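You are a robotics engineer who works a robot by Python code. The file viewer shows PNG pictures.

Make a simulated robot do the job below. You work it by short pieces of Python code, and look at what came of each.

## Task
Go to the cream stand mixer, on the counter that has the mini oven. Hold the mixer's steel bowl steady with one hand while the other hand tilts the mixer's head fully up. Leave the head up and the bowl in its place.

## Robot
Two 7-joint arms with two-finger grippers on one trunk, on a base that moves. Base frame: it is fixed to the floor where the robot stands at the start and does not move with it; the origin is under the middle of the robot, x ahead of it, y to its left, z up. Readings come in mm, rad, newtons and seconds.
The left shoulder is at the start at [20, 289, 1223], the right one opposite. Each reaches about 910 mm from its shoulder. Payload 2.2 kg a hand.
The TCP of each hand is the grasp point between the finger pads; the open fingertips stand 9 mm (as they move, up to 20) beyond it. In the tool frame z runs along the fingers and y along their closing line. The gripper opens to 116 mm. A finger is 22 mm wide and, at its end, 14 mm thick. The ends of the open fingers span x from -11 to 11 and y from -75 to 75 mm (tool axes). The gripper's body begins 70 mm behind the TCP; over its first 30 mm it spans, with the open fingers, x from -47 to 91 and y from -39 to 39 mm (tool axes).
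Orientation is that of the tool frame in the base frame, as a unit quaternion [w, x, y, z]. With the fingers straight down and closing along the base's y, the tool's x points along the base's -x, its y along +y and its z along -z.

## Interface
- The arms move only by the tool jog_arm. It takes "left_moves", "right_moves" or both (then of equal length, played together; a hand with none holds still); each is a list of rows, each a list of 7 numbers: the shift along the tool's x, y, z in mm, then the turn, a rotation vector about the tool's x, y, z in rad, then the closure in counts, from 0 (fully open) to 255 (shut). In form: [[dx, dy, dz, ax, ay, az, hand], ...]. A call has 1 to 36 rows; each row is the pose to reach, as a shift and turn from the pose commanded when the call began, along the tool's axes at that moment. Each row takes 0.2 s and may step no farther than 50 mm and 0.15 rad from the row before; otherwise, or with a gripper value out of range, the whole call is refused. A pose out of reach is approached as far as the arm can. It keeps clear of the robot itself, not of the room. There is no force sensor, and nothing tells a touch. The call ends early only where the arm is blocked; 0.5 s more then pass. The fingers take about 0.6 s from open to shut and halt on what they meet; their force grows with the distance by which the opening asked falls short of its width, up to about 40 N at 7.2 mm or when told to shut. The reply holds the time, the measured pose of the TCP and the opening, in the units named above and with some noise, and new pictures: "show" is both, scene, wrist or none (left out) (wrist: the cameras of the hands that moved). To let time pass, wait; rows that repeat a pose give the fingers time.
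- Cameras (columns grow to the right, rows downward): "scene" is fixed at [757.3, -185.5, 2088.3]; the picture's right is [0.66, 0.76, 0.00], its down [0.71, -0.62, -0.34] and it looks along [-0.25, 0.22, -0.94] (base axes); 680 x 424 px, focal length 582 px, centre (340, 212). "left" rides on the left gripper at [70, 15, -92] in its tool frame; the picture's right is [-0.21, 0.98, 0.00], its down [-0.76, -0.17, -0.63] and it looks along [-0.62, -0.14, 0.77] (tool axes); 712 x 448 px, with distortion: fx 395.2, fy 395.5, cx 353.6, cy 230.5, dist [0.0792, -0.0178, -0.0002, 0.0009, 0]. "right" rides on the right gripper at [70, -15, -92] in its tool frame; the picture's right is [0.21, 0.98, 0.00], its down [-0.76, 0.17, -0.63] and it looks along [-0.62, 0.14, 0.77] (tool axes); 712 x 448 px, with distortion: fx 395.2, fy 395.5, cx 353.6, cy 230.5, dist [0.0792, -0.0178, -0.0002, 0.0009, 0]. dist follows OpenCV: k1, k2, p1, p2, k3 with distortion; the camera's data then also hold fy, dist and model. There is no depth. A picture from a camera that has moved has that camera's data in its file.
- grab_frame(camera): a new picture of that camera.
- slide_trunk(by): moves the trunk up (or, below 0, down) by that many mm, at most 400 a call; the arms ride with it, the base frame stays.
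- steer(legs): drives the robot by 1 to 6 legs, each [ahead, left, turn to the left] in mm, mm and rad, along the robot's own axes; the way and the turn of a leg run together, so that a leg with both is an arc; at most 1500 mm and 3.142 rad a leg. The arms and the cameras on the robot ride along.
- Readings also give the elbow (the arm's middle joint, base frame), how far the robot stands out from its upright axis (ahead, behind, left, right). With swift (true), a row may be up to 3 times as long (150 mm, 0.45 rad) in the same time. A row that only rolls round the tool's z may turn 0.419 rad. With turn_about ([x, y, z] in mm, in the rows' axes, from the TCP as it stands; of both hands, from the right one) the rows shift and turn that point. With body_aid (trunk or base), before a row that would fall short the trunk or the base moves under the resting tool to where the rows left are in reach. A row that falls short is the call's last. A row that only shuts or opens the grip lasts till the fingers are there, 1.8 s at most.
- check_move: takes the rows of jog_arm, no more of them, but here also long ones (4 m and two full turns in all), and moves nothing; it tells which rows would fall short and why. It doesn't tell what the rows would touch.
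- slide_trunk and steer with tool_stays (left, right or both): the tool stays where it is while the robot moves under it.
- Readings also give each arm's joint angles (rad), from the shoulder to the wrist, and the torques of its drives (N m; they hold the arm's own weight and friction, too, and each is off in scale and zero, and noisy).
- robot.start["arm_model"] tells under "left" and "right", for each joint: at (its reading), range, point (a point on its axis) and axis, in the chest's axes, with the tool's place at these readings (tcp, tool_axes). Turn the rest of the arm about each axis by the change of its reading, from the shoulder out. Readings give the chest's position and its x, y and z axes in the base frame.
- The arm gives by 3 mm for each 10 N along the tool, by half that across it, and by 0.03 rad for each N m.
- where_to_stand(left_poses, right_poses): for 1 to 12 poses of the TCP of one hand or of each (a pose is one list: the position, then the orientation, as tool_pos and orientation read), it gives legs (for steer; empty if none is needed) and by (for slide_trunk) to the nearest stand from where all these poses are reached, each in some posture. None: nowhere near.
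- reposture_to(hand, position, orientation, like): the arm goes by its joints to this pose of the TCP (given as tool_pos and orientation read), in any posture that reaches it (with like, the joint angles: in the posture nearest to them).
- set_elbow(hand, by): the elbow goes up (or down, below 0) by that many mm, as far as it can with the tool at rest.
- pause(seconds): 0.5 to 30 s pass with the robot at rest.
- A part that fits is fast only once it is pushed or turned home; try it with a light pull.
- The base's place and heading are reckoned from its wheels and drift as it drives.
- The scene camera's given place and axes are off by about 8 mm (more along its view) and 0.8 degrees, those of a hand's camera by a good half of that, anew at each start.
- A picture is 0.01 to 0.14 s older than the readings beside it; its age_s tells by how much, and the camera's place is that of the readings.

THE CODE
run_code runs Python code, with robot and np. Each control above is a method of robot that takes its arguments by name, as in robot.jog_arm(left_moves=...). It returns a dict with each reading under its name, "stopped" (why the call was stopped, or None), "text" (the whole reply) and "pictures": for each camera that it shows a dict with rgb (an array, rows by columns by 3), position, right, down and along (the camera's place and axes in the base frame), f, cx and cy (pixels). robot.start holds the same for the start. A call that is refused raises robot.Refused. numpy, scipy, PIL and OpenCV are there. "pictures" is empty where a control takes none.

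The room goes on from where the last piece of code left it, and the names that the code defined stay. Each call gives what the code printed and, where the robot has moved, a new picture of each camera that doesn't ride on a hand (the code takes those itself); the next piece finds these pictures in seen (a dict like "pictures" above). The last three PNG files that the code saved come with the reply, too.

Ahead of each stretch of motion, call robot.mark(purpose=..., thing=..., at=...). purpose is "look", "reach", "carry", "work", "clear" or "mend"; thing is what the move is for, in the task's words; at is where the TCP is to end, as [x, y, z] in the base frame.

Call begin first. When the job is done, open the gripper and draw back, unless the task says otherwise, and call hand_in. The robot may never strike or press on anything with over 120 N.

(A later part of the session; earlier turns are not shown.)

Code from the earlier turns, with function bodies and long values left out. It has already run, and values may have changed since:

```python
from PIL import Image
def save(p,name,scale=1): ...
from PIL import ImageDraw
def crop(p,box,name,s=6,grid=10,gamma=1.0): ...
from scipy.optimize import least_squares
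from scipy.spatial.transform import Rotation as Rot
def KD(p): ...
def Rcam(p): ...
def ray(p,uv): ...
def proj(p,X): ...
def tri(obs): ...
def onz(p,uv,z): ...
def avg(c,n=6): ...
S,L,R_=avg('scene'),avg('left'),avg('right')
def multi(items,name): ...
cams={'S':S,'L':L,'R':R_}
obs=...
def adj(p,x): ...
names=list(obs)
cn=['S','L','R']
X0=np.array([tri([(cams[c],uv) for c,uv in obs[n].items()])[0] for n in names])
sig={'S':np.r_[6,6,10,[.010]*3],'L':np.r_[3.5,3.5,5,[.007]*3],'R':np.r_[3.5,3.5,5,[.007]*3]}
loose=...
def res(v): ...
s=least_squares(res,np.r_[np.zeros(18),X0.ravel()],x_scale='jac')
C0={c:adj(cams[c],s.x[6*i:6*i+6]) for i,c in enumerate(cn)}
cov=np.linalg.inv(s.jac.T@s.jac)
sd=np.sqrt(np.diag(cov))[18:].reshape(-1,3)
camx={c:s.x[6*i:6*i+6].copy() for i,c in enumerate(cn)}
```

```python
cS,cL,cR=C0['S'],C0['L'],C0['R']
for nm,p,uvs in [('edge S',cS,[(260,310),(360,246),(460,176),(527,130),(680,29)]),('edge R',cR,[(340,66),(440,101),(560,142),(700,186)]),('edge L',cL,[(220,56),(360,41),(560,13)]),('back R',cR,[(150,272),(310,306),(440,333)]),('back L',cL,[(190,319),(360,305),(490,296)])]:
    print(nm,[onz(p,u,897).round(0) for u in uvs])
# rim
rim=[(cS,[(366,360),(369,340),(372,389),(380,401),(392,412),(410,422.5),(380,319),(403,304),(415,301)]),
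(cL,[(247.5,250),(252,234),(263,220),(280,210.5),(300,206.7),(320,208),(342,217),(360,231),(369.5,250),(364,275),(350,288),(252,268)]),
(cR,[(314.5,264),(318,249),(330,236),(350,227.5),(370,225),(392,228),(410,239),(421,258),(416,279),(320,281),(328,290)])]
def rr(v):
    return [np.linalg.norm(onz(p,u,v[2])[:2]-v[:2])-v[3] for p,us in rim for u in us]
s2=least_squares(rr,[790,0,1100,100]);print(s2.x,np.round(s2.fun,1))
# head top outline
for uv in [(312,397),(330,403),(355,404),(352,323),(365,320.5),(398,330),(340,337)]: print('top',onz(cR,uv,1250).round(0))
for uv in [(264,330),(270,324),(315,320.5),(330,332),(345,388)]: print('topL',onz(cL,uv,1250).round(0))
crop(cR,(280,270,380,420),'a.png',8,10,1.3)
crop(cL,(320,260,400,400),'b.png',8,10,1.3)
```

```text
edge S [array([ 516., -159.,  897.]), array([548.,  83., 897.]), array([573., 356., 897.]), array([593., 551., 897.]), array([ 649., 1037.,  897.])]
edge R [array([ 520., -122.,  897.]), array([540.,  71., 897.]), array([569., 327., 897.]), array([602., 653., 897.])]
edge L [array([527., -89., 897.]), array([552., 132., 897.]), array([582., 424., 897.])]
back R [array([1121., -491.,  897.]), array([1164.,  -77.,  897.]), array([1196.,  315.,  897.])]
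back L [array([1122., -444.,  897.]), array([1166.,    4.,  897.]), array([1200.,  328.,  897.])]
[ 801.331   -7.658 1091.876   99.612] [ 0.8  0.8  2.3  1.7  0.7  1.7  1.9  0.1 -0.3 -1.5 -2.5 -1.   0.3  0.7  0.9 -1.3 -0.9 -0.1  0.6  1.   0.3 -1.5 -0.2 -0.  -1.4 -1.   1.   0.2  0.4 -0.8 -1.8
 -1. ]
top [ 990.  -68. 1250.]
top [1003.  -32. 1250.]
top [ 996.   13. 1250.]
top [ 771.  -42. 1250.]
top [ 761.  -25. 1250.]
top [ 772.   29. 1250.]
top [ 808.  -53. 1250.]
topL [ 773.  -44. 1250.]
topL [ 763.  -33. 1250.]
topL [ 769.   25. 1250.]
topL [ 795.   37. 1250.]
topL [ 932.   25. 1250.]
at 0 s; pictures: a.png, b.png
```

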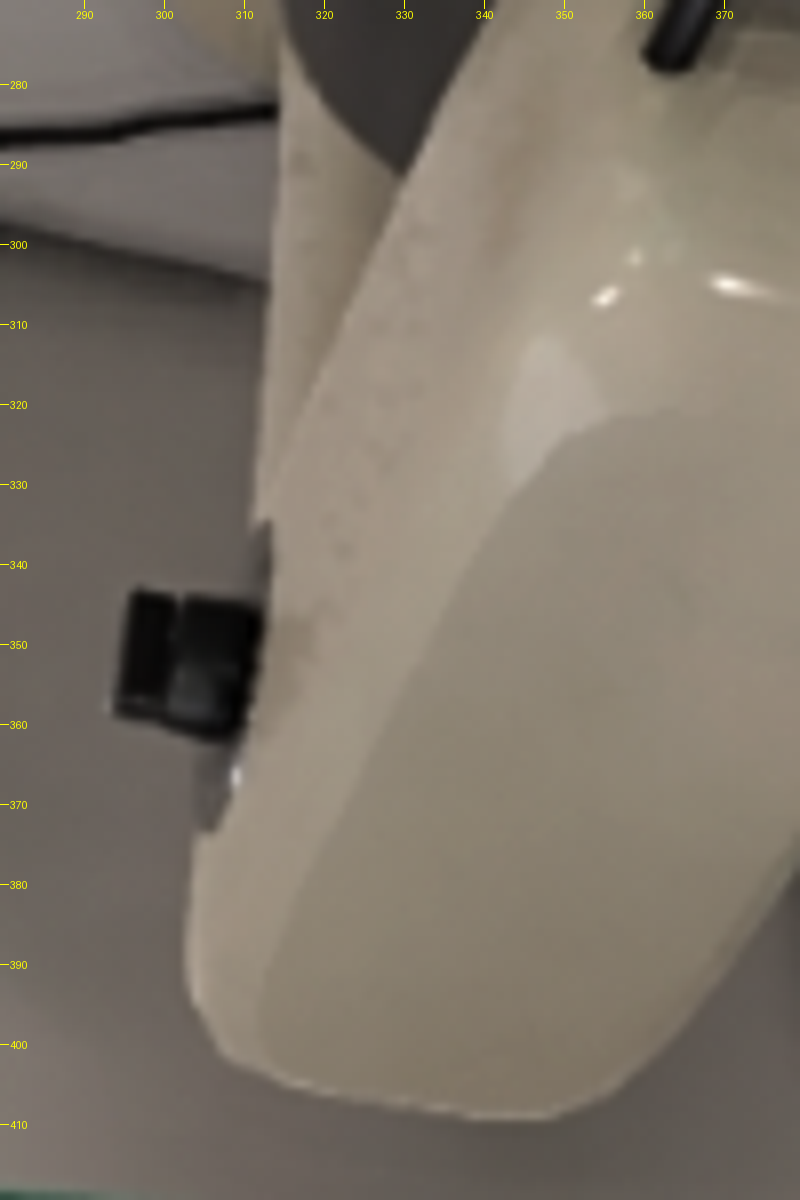

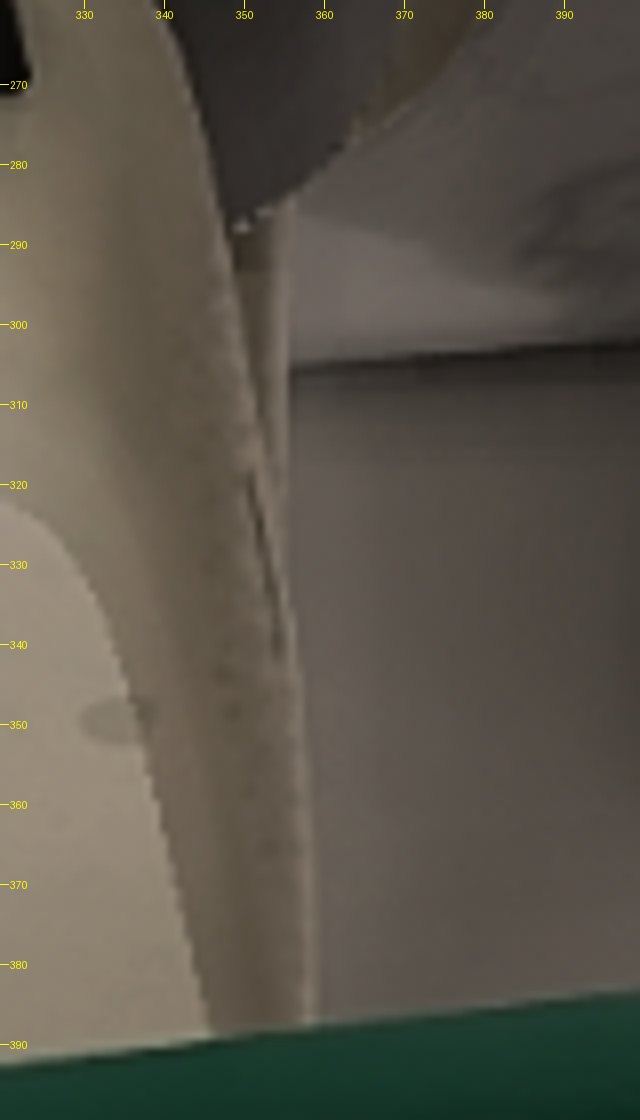

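```python
print('table foot',onz(cS,(150,347),0),onz(cS,(15,140),0))
for z in (750,900): print('table top',z,onz(cS,(110,405),z),onz(cS,(0,210),z),onz(cS,(85,420),z))
print('wheels',onz(cS,(317,223),55),onz(cS,(226,293),55),onz(cS,(324,231),55),onz(cS,(298,243),20),onz(cS,(150,203),55))
print('cab base',onz(cR,(555,84),0),onz(cR,(555,84),100),onz(cR,(350,8),100))
crop(cS,(0,120,340,424),'a.png',4,20,.7)
AM=robot.start['arm_model']
def fk(side,q):
    m=AM[side];R=np.eye(3);t=np.zeros(3);P=[]
    for a,p,ax,qi in zip(m['at'],m['point'],m['axis'],q):
        p=np.array(p);ax=np.array(ax)/np.linalg.norm(ax)
        P.append(R@p+t)
        Ri=Rot.from_rotvec(ax*(qi-a)).as_matrix()
        t=R@(p-Ri@p)+t;R=R@Ri
    return R@np.array(m['tcp'])+t,R@np.array(m['tool_axes']).T,np.array(P)
def ik(side,pos,Rm,q0,chest=(3.6,.6,1222),yaw=0,w=.02):
    Rc=Rot.from_euler('z',yaw).as_matrix();rg=np.array(AM[side]['range'])
    pc=Rc.T@(np.array(pos)-chest);Rt=Rc.T@Rm
    def f(q):
        p,R,_=fk(side,q)
        return np.r_[(p-pc)/10,Rot.from_matrix(R.T@Rt).as_rotvec()*30,(q-q0)*w]
    s=least_squares(f,np.clip(q0,rg[:,0]+.06,rg[:,1]-.06),bounds=(rg[:,0]+.05,rg[:,1]-.05))
    return s.x,np.linalg.norm(s.fun[:6]),fk(side,s.x)[2]@Rc.T+chest
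def quat(R):
    q=Rot.from_matrix(R).as_quat();return [float(q[3]),float(q[0]),float(q[1]),float(q[2])]
def mat(q): return Rot.from_quat([q[1],q[2],q[3],q[0]]).as_matrix()
YAW=-0.11
U=np.array([np.cos(YAW),np.sin(YAW),0]);V=np.array([-np.sin(YAW),np.cos(YAW),0]);Z=np.array([0,0,1.])
def RL(pitch,sgn=1):
    z=U*np.cos(pitch)-Z*np.sin(pitch);x=V*sgn;return np.array([x,np.cross(z,x),z]).T
def RR(yaw,pitch):
    h=U*np.cos(yaw)+V*np.sin(yaw);z=h*np.cos(pitch)-Z*np.sin(pitch);y=np.cross(Z,h);return np.array([np.cross(y,z),y,z]).T
HB=np.array([706,4,1190.]);BH=np.array([787,-139,1050.]);HG=HB+U*275-Z*40
def arc(th,hg=None,hb=None):
    hg=HG if hg is None else hg;hb=HB if hb is None else hb
    return hg+Rot.from_rotvec(V*th).apply(hb-hg)
for sgn in (1,-1):
  for k in (1,.7):
    lp=[list(map(float,arc(t)))+quat(RL(k*t,sgn)) for t in (0,.35,.7,1.05)]
    r=robot.where_to_stand(left_poses=lp,right_poses=[list(map(float,BH))+quat(RR(1.0,.1))])
    print(sgn,k,r['text'])
```

```text
table foot [ 181.147 -508.37     0.   ] [-814.648 -447.312    0.   ]
table top 750 [ 435.089 -525.688  750.   ] [-106.94  -474.881  750.   ] [ 425.739 -582.498  750.   ]
table top 900 [ 471.97  -486.928  900.   ] [  -8.671 -441.876  900.   ] [ 463.678 -537.304  900.   ]
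wheels [229.171 212.838  55.   ] [ 217.594 -194.006   55.   ] [269.034 212.276  55.   ] [233.234 117.133  20.   ] [-230.066 -200.955   55.   ]
cab base [674.19 752.6    0.  ] [651.479 697.45  100.   ] [ 569.489 -102.134  100.   ]
1 1 legs: [[225.0, -225.0, 0.0]]
by: 100.0
1 0.7 legs: [[225.0, -150.0, 0.0]]
by: 100.0
-1 1 legs: [[225.0, -225.0, 0.0]]
by: 100.0
-1 0.7 legs: [[225.0, -150.0, 0.0]]
by: 100.0
at 0 s; pictures: scene, a.png
```

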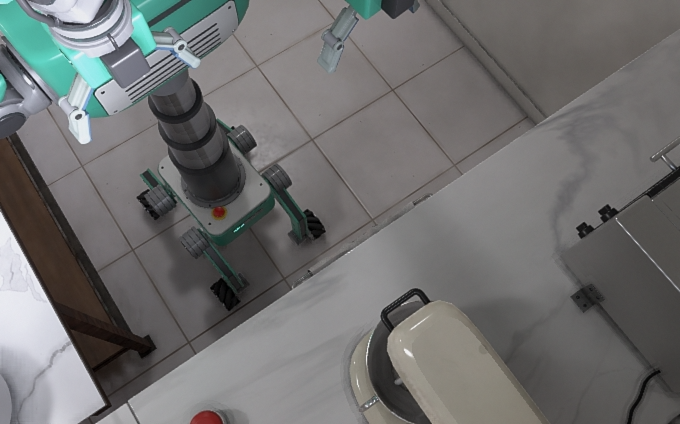

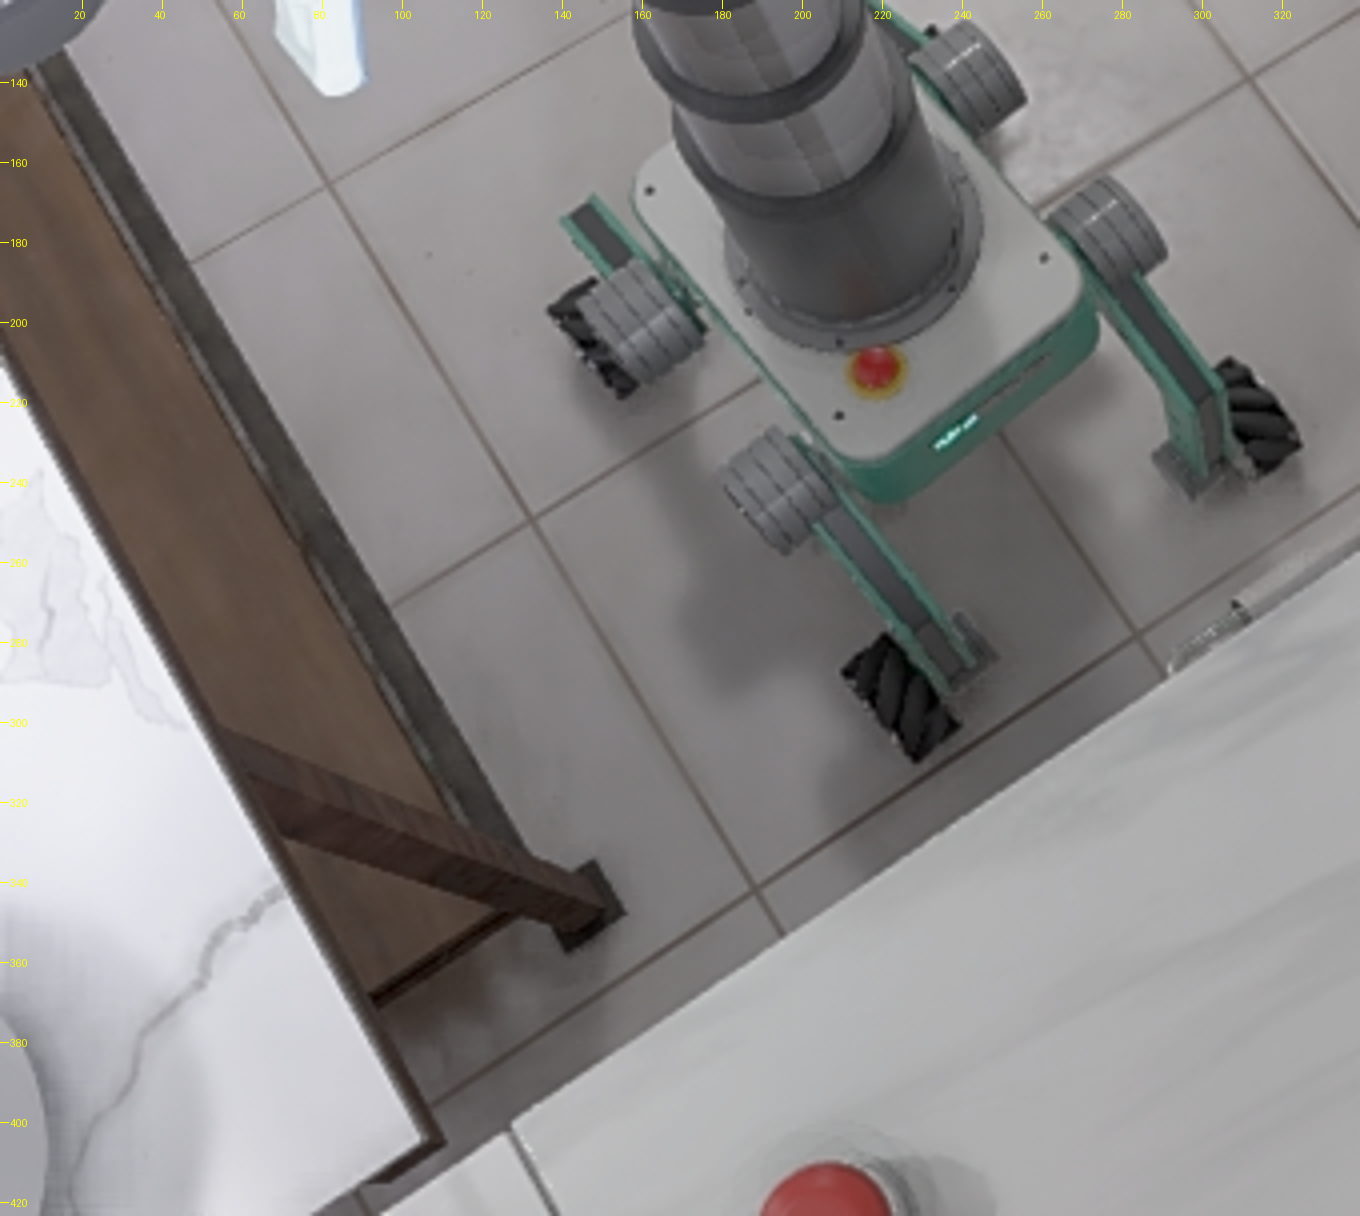

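```python
from scipy.spatial.transform import Slerp
st=robot.start
def sim(side,poses,q0,chest,yaw,n=8,pr=True):
    q=np.array(q0);out=[]
    for (p0,R0),(p1,R1) in zip(poses[:-1],poses[1:]):
        sl=Slerp([0,1],Rot.from_matrix([R0,R1]))
        for t in np.linspace(0,1,n+1)[1:]:
            q,e,P=ik(side,p0+(p1-p0)*t,sl(t).as_matrix(),q,chest,yaw)
        if pr:print(side,p1.round(0),q.round(2),'err %.2f'%e,'elbow',P[3].round(0),'d',np.linalg.norm(P[5]-P[1]).round(0))
    return q
for ch,yw in [((180,-90,1322),-.11),((180,-90,1222),-.11)]:
  print('chest',ch)
  Rc=Rot.from_euler('z',yw).as_matrix()
  for sgn in (1,-1):
    p,R,_=fk('left',AM['left']['at'])
    poses=[(Rc@p+ch,Rc@R),(HB-U*90,RL(0,sgn))]+[(arc(t),RL(.8*t,sgn)) for t in (0,.5,.8,1.05)]
    sim('left',poses,AM['left']['at'],np.array(ch),yw);print()
  for ya,pi in [(1.0,.0),(1.3,.1),(.8,.1)]:
    p,R,_=fk('right',AM['right']['at']);Rr=RR(ya,pi)
    sim('right',[(Rc@p+ch,Rc@R),(BH-Rr[:,2]*110,Rr),(BH,Rr)],AM['right']['at'],np.array(ch),yw)
```

```text
chest (180, -90, 1322)
left [ 617.   14. 1190.] [ 2.17 -0.24  0.48  2.46 -2.64 -1.96  1.47] err 1.56 elbow [ 519.   63. 1500.] d 293.0
left [ 706.    4. 1190.] [ 2.21 -0.12  0.4   2.29 -2.81 -1.71  1.35] err 0.00 elbow [ 525.  107. 1517.] d 346.0
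left [ 759.   -2. 1317.] [ 2.71  0.06  0.47  2.14 -2.41 -0.75  0.91] err 0.00 elbow [ 405.  184. 1643.] d 391.0
left [ 817.   -8. 1375.] [ 2.74  0.02  0.4   1.76 -1.41 -0.4  -0.1 ] err 0.00 elbow [ 395.  172. 1647.] d 495.0
left [ 878.  -15. 1408.] [ 2.47  0.16  0.68  1.28 -1.04 -0.83 -0.74] err 0.00 elbow [ 474.  205. 1593.] d 598.0

left [ 617.   14. 1190.] [ 1.39  0.64  1.77  2.46 -2.81 -1.83  2.95] err 14.18 elbow [ 554.  352. 1276.] d 293.0
left [ 706.    4. 1190.] [ 1.43  0.74  1.73  2.34 -2.81 -1.57  2.95] err 12.89 elbow [ 538.  385. 1287.] d 330.0
left [ 759.   -2. 1317.] [ 1.49  0.61  1.88  2.14 -2.65 -1.64  2.89] err 0.00 elbow [ 561.  345. 1310.] d 391.0
left [ 817.   -8. 1375.] [ 1.63  0.5   1.99  1.76 -2.31 -1.63  2.65] err 0.00 elbow [ 574.  306. 1356.] d 495.0
left [ 878.  -15. 1408.] [ 1.73  0.33  2.02  1.28 -2.15 -1.63  2.39] err 0.00 elbow [ 582.  247. 1395.] d 598.0

right [ 718. -224. 1050.] [ 1.79  0.11  0.21  1.73 -1.06  1.34 -0.05] err 0.00 elbow [ 519. -450. 1374.] d 503.0
right [ 787. -139. 1050.] [ 1.72 -0.05  0.31  1.44 -0.96  1.16  0.05] err 0.00 elbow [ 529. -392. 1349.] d 568.0
right [ 746. -241. 1061.] [ 1.66  0.47  0.65  1.47 -1.94  0.85  0.4 ] err 0.00 elbow [ 481. -561. 1330.] d 562.0
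right [ 787. -139. 1050.] [ 1.57  0.24  0.74  1.26 -1.86  0.77  0.42] err 0.00 elbow [ 514. -483. 1299.] d 603.0
right [ 703. -209. 1061.] [ 1.93 -0.27  0.02  1.93 -0.55  1.52  0.06] err 0.00 elbow [ 513. -320. 1417.] d 451.0
right [ 787. -139. 1050.] [ 1.85 -0.34  0.08  1.58 -0.48  1.25  0.13] err 0.00 elbow [ 514. -293. 1388.] d 538.0
chest (180, -90, 1222)
left [ 617.   14. 1190.] [ 2.13  0.27  0.93  2.46 -2.79 -1.96  0.76] err 4.54 elbow [ 547.  232. 1397.] d 293.0
left [ 706.    4. 1190.] [ 2.39  0.18  0.62  2.37 -2.81 -1.59  1.02] err 0.00 elbow [ 496.  214. 1471.] d 321.0
left [ 759.   -2. 1317.] [ 2.74  0.32  0.71  2.04 -2.05 -0.82  0.33] err 0.00 elbow [ 395.  272. 1538.] d 421.0
left [ 817.   -8. 1375.] [ 2.62  0.31  0.83  1.57 -1.42 -0.87 -0.41] err 0.00 elbow [ 429.  263. 1520.] d 539.0
left [ 878.  -15. 1408.] [ 2.41  0.18  0.97  1.   -1.14 -1.16 -0.88] err 0.00 elbow [ 486.  207. 1481.] d 645.0

left [ 617.   14. 1190.] [ 1.52  0.56  1.84  2.46 -2.81 -1.96  2.95] err 9.37 elbow [ 569.  325. 1215.] d 293.0
left [ 706.    4. 1190.] [ 1.53  0.71  1.79  2.38 -2.81 -1.66  2.95] err 7.99 elbow [ 545.  375. 1219.] d 321.0
left [ 759.   -2. 1317.] [ 1.67  0.57  1.98  2.04 -2.46 -1.69  2.79] err 0.00 elbow [ 564.  331. 1268.] d 421.0
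left [ 817.   -8. 1375.] [ 1.8   0.42  2.05  1.57 -2.21 -1.69  2.53] err 0.00 elbow [ 571.  281. 1315.] d 539.0
left [ 878.  -15. 1408.] [ 1.92  0.21  2.05  1.   -2.1  -1.68  2.24] err 0.00 elbow [ 566.  207. 1361.] d 645.0

right [ 718. -224. 1050.] [ 2.03  0.22  0.29  1.91 -1.08  1.19 -0.04] err 0.00 elbow [ 488. -484. 1357.] d 457.0
right [ 787. -139. 1050.] [ 1.94  0.04  0.41  1.62 -0.96  1.05  0.04] err 0.00 elbow [ 511. -420. 1330.] d 527.0
right [ 746. -241. 1061.] [ 1.04  0.73  1.95  1.62 -0.63 -0.5  -1.34] err 0.00 elbow [ 394. -628. 1086.] d 527.0
right [ 787. -139. 1050.] [ 1.1   0.47  1.86  1.44 -0.69 -0.41 -1.31] err 0.00 elbow [ 454. -550. 1080.] d 569.0
right [ 703. -209. 1061.] [ 0.64  0.63  2.25  2.09 -2.81 -0.52  0.58] err 0.00 elbow [ 343. -595.  989.] d 406.0
right [ 787. -139. 1050.] [ 0.79  0.38  2.17  1.74 -2.81 -0.46  0.52] err 0.00 elbow [ 411. -517.  992.] d 499.0
at 0 s; pictures: none, as the robot has not moved
```

```python
def rows_from(p0,R0,poses,grips):
    out=[]
    for (p,R),g in zip(poses,grips):
        out.append([float(a) for a in np.r_[R0.T@(np.array(p)-p0),Rot.from_matrix(R0.T@R).as_rotvec()]]+[int(g)])
    return out
def RL(pitch,yaw=0,sgn=1):
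    z=U*np.cos(yaw)+V*np.sin(yaw);x=np.cross(Z,z)*sgn
    return Rot.from_rotvec(V*pitch).as_matrix()@np.array([x,np.cross(z,x),z]).T
def hypo(poses,stand):
    x,y,yw,dz=stand;Rc=Rot.from_euler('z',yw).as_matrix()
    return [(Rc.T@(p-np.array([x,y,dz])),Rc.T@R) for p,R in poses]
pl,Rl=np.array(st['left_tool_pos']),mat(st['left_orientation'])
pr,Rr0=np.array(st['right_tool_pos']),mat(st['right_orientation'])
stand=(130,-90,0,100)
Rg=RL(.2,-.25)
lp=[(HB-Rg[:,2]*70,Rg)]+[(arc(t),RL(.2+.7*t,-.25)) for t in (0,.2,.4,.6,.8,.95,1.1)]
r=robot.check_move(left_moves=rows_from(pl,Rl,hypo(lp,stand),[0]*len(lp)))
print(r)
Rg=RR(1.0,.15)
rp=[(BH-Rg[:,2]*110,Rg),(BH,Rg)]
r=robot.check_move(right_moves=rows_from(pr,Rr0,hypo(rp,stand),[0]*len(rp)))
print(r)
```

```text
{'stopped': None, 'text': 'left hand would fall short: row 1, 2, 3 (row 1: joint 5 at its end (1 is at the shoulder); short by 37.0 mm and 0.209 rad; another posture of the arm reaches the last pose; with body_aid the robot looks for a place from which the rows are in reach)', 'left hand would fall short': 'row 1, 2, 3 (row 1: joint 5 at its end (1 is at the shoulder); short by 37.0 mm and 0.209 rad; another posture of the arm reaches the last pose; with body_aid the robot looks for a place from which the rows are in reach)', 'pictures': {}}
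{'stopped': None, 'text': 'every row is in reach', 'every row is in reach': '', 'pictures': {}}
at 0 s; pictures: scene
```

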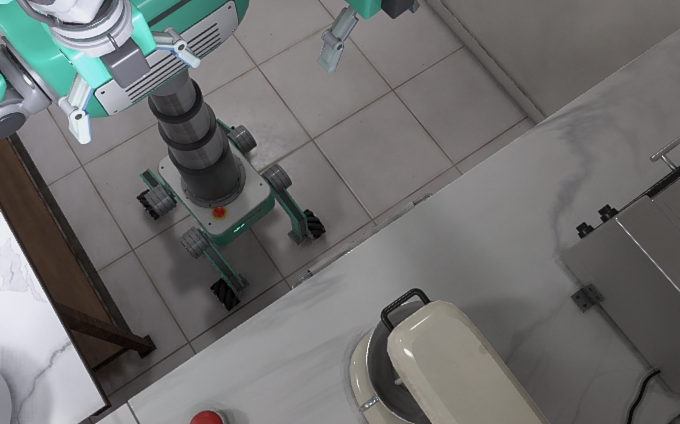

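```python
import itertools,time
def interp(a,b,n,ease=False):
    sl=Slerp([0,1],Rot.from_matrix([a[1],b[1]]));ts=np.linspace(0,1,n+1)[1:]
    if ease: ts=.5*ts+.5*(ts*ts*(3-2*ts))
    return [(a[0]+(b[0]-a[0])*t,sl(min(t,1)).as_matrix()) for t in ts]
def test(stand,p0,ya,k,sgn=1,thm=1.1):
    Rg=RL(p0,ya,sgn)
    lp=hypo([(HB-Rg[:,2]*70,Rg)]+[(arc(t),RL(p0+k*t,ya,sgn)) for t in np.linspace(0,thm,12)],stand)
    lp=interp((pl,Rl),lp[0],16)+lp[1:]
    return robot.check_move(left_moves=rows_from(pl,Rl,lp,[0]*len(lp)))['text']
t0=time.time()
for stand in [(130,-30,0,100),(130,-90,0,100),(100,-90,-.11,100),(170,0,0,100),(130,-90,0,0),(170,-30,0,0)]:
    for p0,ya,k in [(.2,0,.6),(.35,0,.5),(.35,-.25,.5),(.5,0,.35)]:
        print(stand,p0,ya,k,test(stand,p0,ya,k)[:150])
print(time.time()-t0)
```

```text
(130, -30, 0, 100) 0.2 0 0.6 every row is in reach
(130, -30, 0, 100) 0.35 0 0.5 left hand would fall short: row 28 (row 28: the arm is stretched; short by 6.0 mm and 0.0 rad; the last pose is in reach with the trunk moved by 50.0 
(130, -30, 0, 100) 0.35 -0.25 0.5 left hand would fall short: row 16, 17 (row 16: joint 5 at its end (1 is at the shoulder); short by 4.0 mm and 0.017 rad; another posture of the arm r
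(130, -30, 0, 100) 0.5 0 0.35 left hand would fall short: row 28 (row 28: the arm is stretched; short by 4.0 mm and 0.0 rad; the last pose is in reach with the trunk moved by 50.0 
(130, -90, 0, 100) 0.2 0 0.6 every row is in reach
(130, -90, 0, 100) 0.35 0 0.5 every row is in reach
(130, -90, 0, 100) 0.35 -0.25 0.5 left hand would fall short: row 16, 17 (row 16: joint 5 at its end (1 is at the shoulder); short by 8.0 mm and 0.052 rad; another posture of the arm r
(130, -90, 0, 100) 0.5 0 0.35 every row is in reach
(100, -90, -0.11, 100) 0.2 0 0.6 every row is in reach
(100, -90, -0.11, 100) 0.35 0 0.5 every row is in reach
(100, -90, -0.11, 100) 0.35 -0.25 0.5 left hand would fall short: row 16, 17 (row 16: joint 5 at its end (1 is at the shoulder); short by 8.0 mm and 0.052 rad; another posture of the arm r
(100, -90, -0.11, 100) 0.5 0 0.35 every row is in reach
(170, 0, 0, 100) 0.2 0 0.6 every row is in reach
(170, 0, 0, 100) 0.35 0 0.5 every row is in reach
(170, 0, 0, 100) 0.35 -0.25 0.5 every row is in reach
(170, 0, 0, 100) 0.5 0 0.35 every row is in reach
(130, -90, 0, 0) 0.2 0 0.6 left hand would fall short: row 28 (row 28: the arm is stretched; short by 16.0 mm and 0.035 rad; the last pose is in reach with the trunk moved by 50
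(130, -90, 0, 0) 0.35 0 0.5 left hand would fall short: row 28 (row 28: the arm is stretched; short by 23.0 mm and 0.035 rad; the last pose is in reach with the trunk moved by 10
(130, -90, 0, 0) 0.35 -0.25 0.5 left hand would fall short: row 28 (row 28: the arm is stretched; short by 18.0 mm and 0.035 rad; the last pose is in reach with the trunk moved by 50
(130, -90, 0, 0) 0.5 0 0.35 left hand would fall short: row 28 (row 28: the arm is stretched; short by 22.0 mm and 0.035 rad; the last pose is in reach with the trunk moved by 10
(170, -30, 0, 0) 0.2 0 0.6 left hand would fall short: row 28 (row 28: the arm is stretched; short by 7.0 mm and 0.017 rad; the last pose is in reach with the trunk moved by 50.
(170, -30, 0, 0) 0.35 0 0.5 left hand would fall short: row 28 (row 28: the arm is stretched; short by 13.0 mm and 0.017 rad; the last pose is in reach with the trunk moved by 50
(170, -30, 0, 0) 0.35 -0.25 0.5 left hand would fall short: row 28 (row 28: the arm is stretched; short by 4.0 mm and 0.0 rad; the last pose is in reach with the trunk moved by 50.0 
(170, -30, 0, 0) 0.5 0 0.35 left hand would fall short: row 28 (row 28: the arm is stretched; short by 12.0 mm and 0.017 rad; the last pose is in reach with the trunk moved by 50
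9.36156415939331
at 0 s; pictures: scene
```

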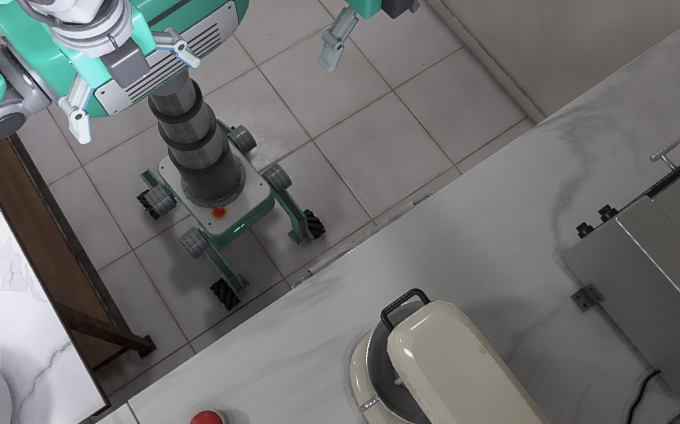

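```python
def testR(stand,ya,pi):
    Rg=RR(ya,pi);rp=hypo([(BH-Rg[:,2]*110,Rg),(BH+Rg[:,2]*15,Rg)],stand)
    rp=interp((pr,Rr0),rp[0],20)+interp(rp[0],rp[1],4)
    return robot.check_move(right_moves=rows_from(pr,Rr0,rp,[0]*len(rp)))['text']
for stand in [(170,-80,0,100),(160,-70,-.11,100),(180,-60,-.11,90),(150,-100,-.05,100)]:
    for p0,ya,k in [(.12,0,.7),(.12,0,.85),(.12,0,1),(.05,0,.8)]:
        print(stand,p0,ya,k,test(stand,p0,ya,k)[:130])
    for ya,pi in [(1.4,.2),(1.57,.2),(1.4,0.05)]:
        print(stand,'R',ya,pi,testR(stand,ya,pi)[:130])
```

```text
(170, -80, 0, 100) 0.12 0 0.7 every row is in reach
(170, -80, 0, 100) 0.12 0 0.85 every row is in reach
(170, -80, 0, 100) 0.12 0 1 left hand would fall short: row 28 (row 28: the arm is stretched; short by 13.0 mm and 0.052 rad; the last pose is in reach with t
(170, -80, 0, 100) 0.05 0 0.8 every row is in reach
(170, -80, 0, 100) R 1.4 0.2 every row is in reach
(170, -80, 0, 100) R 1.57 0.2 every row is in reach
(170, -80, 0, 100) R 1.4 0.05 every row is in reach
(160, -70, -0.11, 100) 0.12 0 0.7 every row is in reach
(160, -70, -0.11, 100) 0.12 0 0.85 every row is in reach
(160, -70, -0.11, 100) 0.12 0 1 every row is in reach
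(160, -70, -0.11, 100) 0.05 0 0.8 every row is in reach
(160, -70, -0.11, 100) R 1.4 0.2 every row is in reach
(160, -70, -0.11, 100) R 1.57 0.2 every row is in reach
(160, -70, -0.11, 100) R 1.4 0.05 every row is in reach
(180, -60, -0.11, 90) 0.12 0 0.7 every row is in reach
(180, -60, -0.11, 90) 0.12 0 0.85 every row is in reach
(180, -60, -0.11, 90) 0.12 0 1 every row is in reach
(180, -60, -0.11, 90) 0.05 0 0.8 every row is in reach
(180, -60, -0.11, 90) R 1.4 0.2 every row is in reach
(180, -60, -0.11, 90) R 1.57 0.2 every row is in reach
(180, -60, -0.11, 90) R 1.4 0.05 every row is in reach
(150, -100, -0.05, 100) 0.12 0 0.7 every row is in reach
(150, -100, -0.05, 100) 0.12 0 0.85 every row is in reach
(150, -100, -0.05, 100) 0.12 0 1 left hand would fall short: row 28 (row 28: the arm is stretched; short by 11.0 mm and 0.035 rad; the last pose is in reach with t
(150, -100, -0.05, 100) 0.05 0 0.8 left hand would fall short: row 24 (row 24: the arm would meet the robot's body; short by 7.0 mm and 0.017 rad; another posture of
(150, -100, -0.05, 100) R 1.4 0.2 every row is in reach
(150, -100, -0.05, 100) R 1.57 0.2 every row is in reach
(150, -100, -0.05, 100) R 1.4 0.05 every row is in reach
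at 0 s; pictures: scene
```

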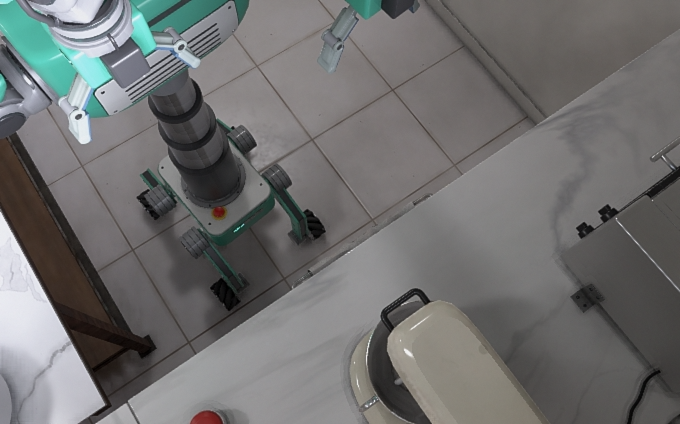

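```python
robot.mark(purpose="reach",thing="cream stand mixer",at=[631,26,1569])
r=robot.steer(legs=[[168,-56,-0.11]]);print(r['text'])
if not r['stopped']:
    r=robot.slide_trunk(by=100);print(r['text'])
S1,L1,R1=avg('scene',4),avg('left',4),avg('right',4)
save(L1,'a.png',2);save(R1,'b.png',2)
```

```text
time: 2.1
left_tool_pos: [630.5, 29.8, 1468.4]
left_orientation: [-0.001, 0.053, 0.999, 0.0]
left_grip_width: 114.4
left_joint angles: [2.733, 0.117, 0.792, 1.018, -0.386, -1.881, 0.604]
left_joint torques: [14.17, 1.65, 3.35, -7.87, 0.07, 0.4, 0.04]
left_elbow: [380.0, 223.7, 1547.6]
right_tool_pos: [530.3, -231.4, 1529.9]
right_orientation: [-0.001, 0.052, 0.999, 0.0]
right_grip_width: 114.5
right_joint angles: [2.936, 0.009, 0.597, 0.983, -0.134, -1.988, 0.532]
right_joint torques: [10.89, 2.47, 0.88, -5.78, 0.07, 0.29, 0.06]
right_elbow: [258.7, -347.6, 1573.6]
trunk travel left (down, up): [-367.0, 123.0]
robot x, y, heading: [165.1, -65.3, -0.107]
stands out: [506.0, 313.0, 392.0, 357.0]
chest position: [169.1, -65.9, 1221.6]
chest axes: [[0.9945, -0.1048, -0.0026], [0.1048, 0.9945, 0.0], [0.0026, -0.0003, 1.0]]
time: 3.9
left_tool_pos: [631.0, 30.7, 1569.1]
left_orientation: [-0.001, 0.053, 0.999, 0.0]
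left_grip_width: 114.4
left_joint angles: [2.735, 0.117, 0.787, 1.019, -0.384, -1.88, 0.602]
left_joint torques: [13.94, 0.61, 3.21, -8.44, 0.22, 0.21, 0.0]
left_elbow: [381.4, 226.2, 1649.6]
right_tool_pos: [531.3, -232.8, 1629.1]
right_orientation: [-0.001, 0.052, 0.999, 0.0]
right_grip_width: 114.5
right_joint angles: [2.936, 0.01, 0.599, 0.984, -0.136, -1.986, 0.532]
right_joint torques: [10.57, 2.04, 0.69, -6.32, 0.03, 0.04, -0.03]
right_elbow: [257.1, -352.1, 1674.7]
trunk travel left (down, up): [-467.0, 23.0]
robot x, y, heading: [165.1, -65.0, -0.107]
stands out: [507.0, 313.0, 393.0, 357.0]
chest position: [170.0, -65.2, 1322.8]
chest axes: [[0.9945, -0.1047, -0.003], [0.1047, 0.9945, -0.0003], [0.0031, 0.0, 1.0]]
at 4 s; pictures: scene, a.png, b.png
```

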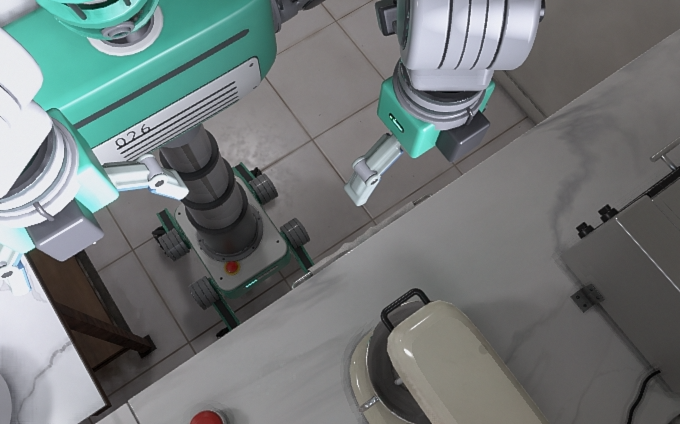

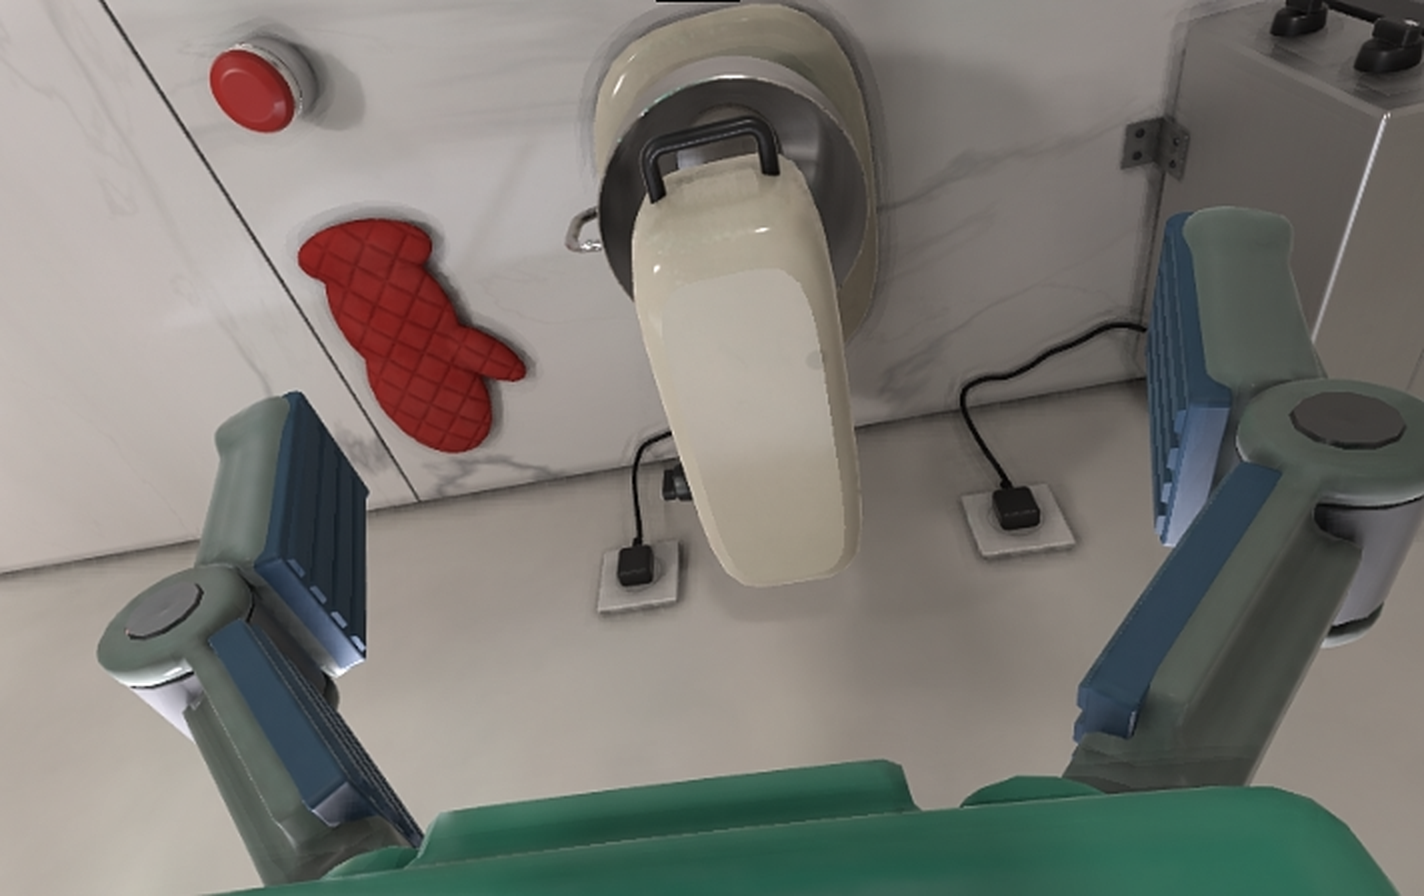

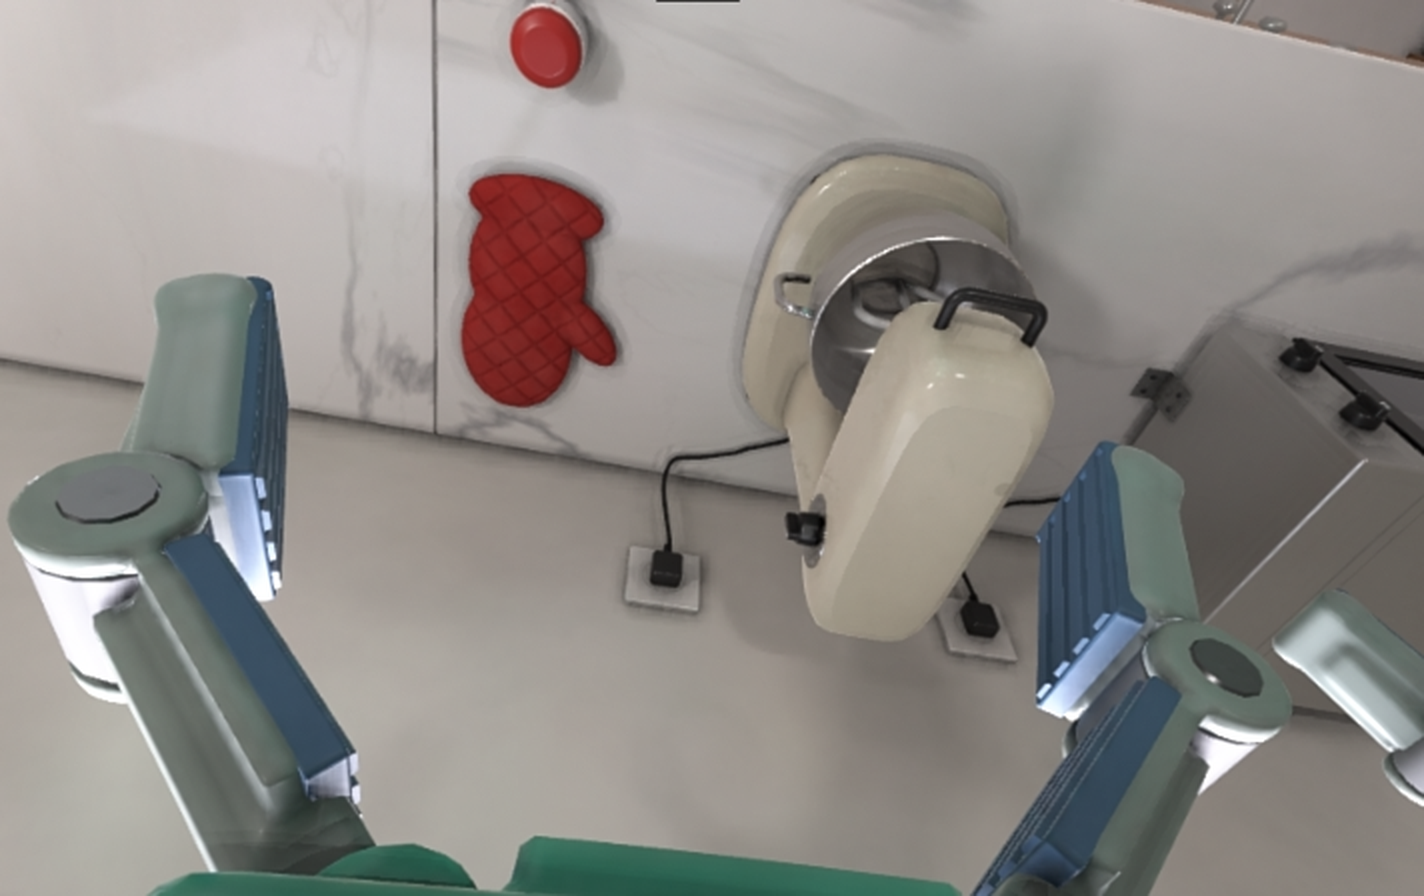

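```python
PT={n:x for n,x in zip(names,s.x[18:].reshape(-1,3))}
def over(p,box,pts,name,s=6,lines=(),gamma=1):
    im=crop(p,box,'tmp.jpg',s,10,gamma);d=ImageDraw.Draw(im)
    f=lambda uv:((uv[0]-box[0]+.5)*s,(uv[1]-box[1]+.5)*s)
    for x in pts:
        u,v=f(proj(p,x)[0]);d.line([(u-5,v),(u+5,v)],fill=(0,255,0));d.line([(u,v-5),(u,v+5)],fill=(0,255,0))
    for l in lines: d.line([f(uv) for uv in proj(p,l)],fill=(255,0,0))
    im.save(name);return im
def hpath(c):  # head handle centre line, c = middle of the bar
    return np.array([c+U*27+V*34.5,c+U*7+V*34.5,c+U*2+V*32.5,c+V*27.5,c-V*27.5,c+U*2-V*32.5,c+U*7-V*34.5,c+U*27-V*34.5])
BC=np.array([801.3,-7.7,1092])
def circ(c,r): return np.array([c+r*(U*np.cos(a)+V*np.sin(a)) for a in np.linspace(0,2*np.pi,73)])
def bpath(c,h=27): return np.array([c+V*33+Z*h,c+V*8+Z*h,c+Z*(h-8),c-Z*(h-8),c+V*8-Z*h,c+V*33-Z*h])
cL1,cR1=adj(L1,camx['L']),adj(R1,camx['R'])
over(cL1,(270,0,620,300),PT.values(),'a.png',4,[hpath(HB),circ(BC,100),bpath(BH)])
over(cR1,(300,70,620,340),PT.values(),'b.png',4,[hpath(HB),circ(BC,100),bpath(BH)])
over(cR,(280,190,430,310),PT.values(),'c.png',8,[hpath(HB),circ(BC,100),bpath(BH)])
```

```text
at 4 s; pictures: a.png, b.png, c.png
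```

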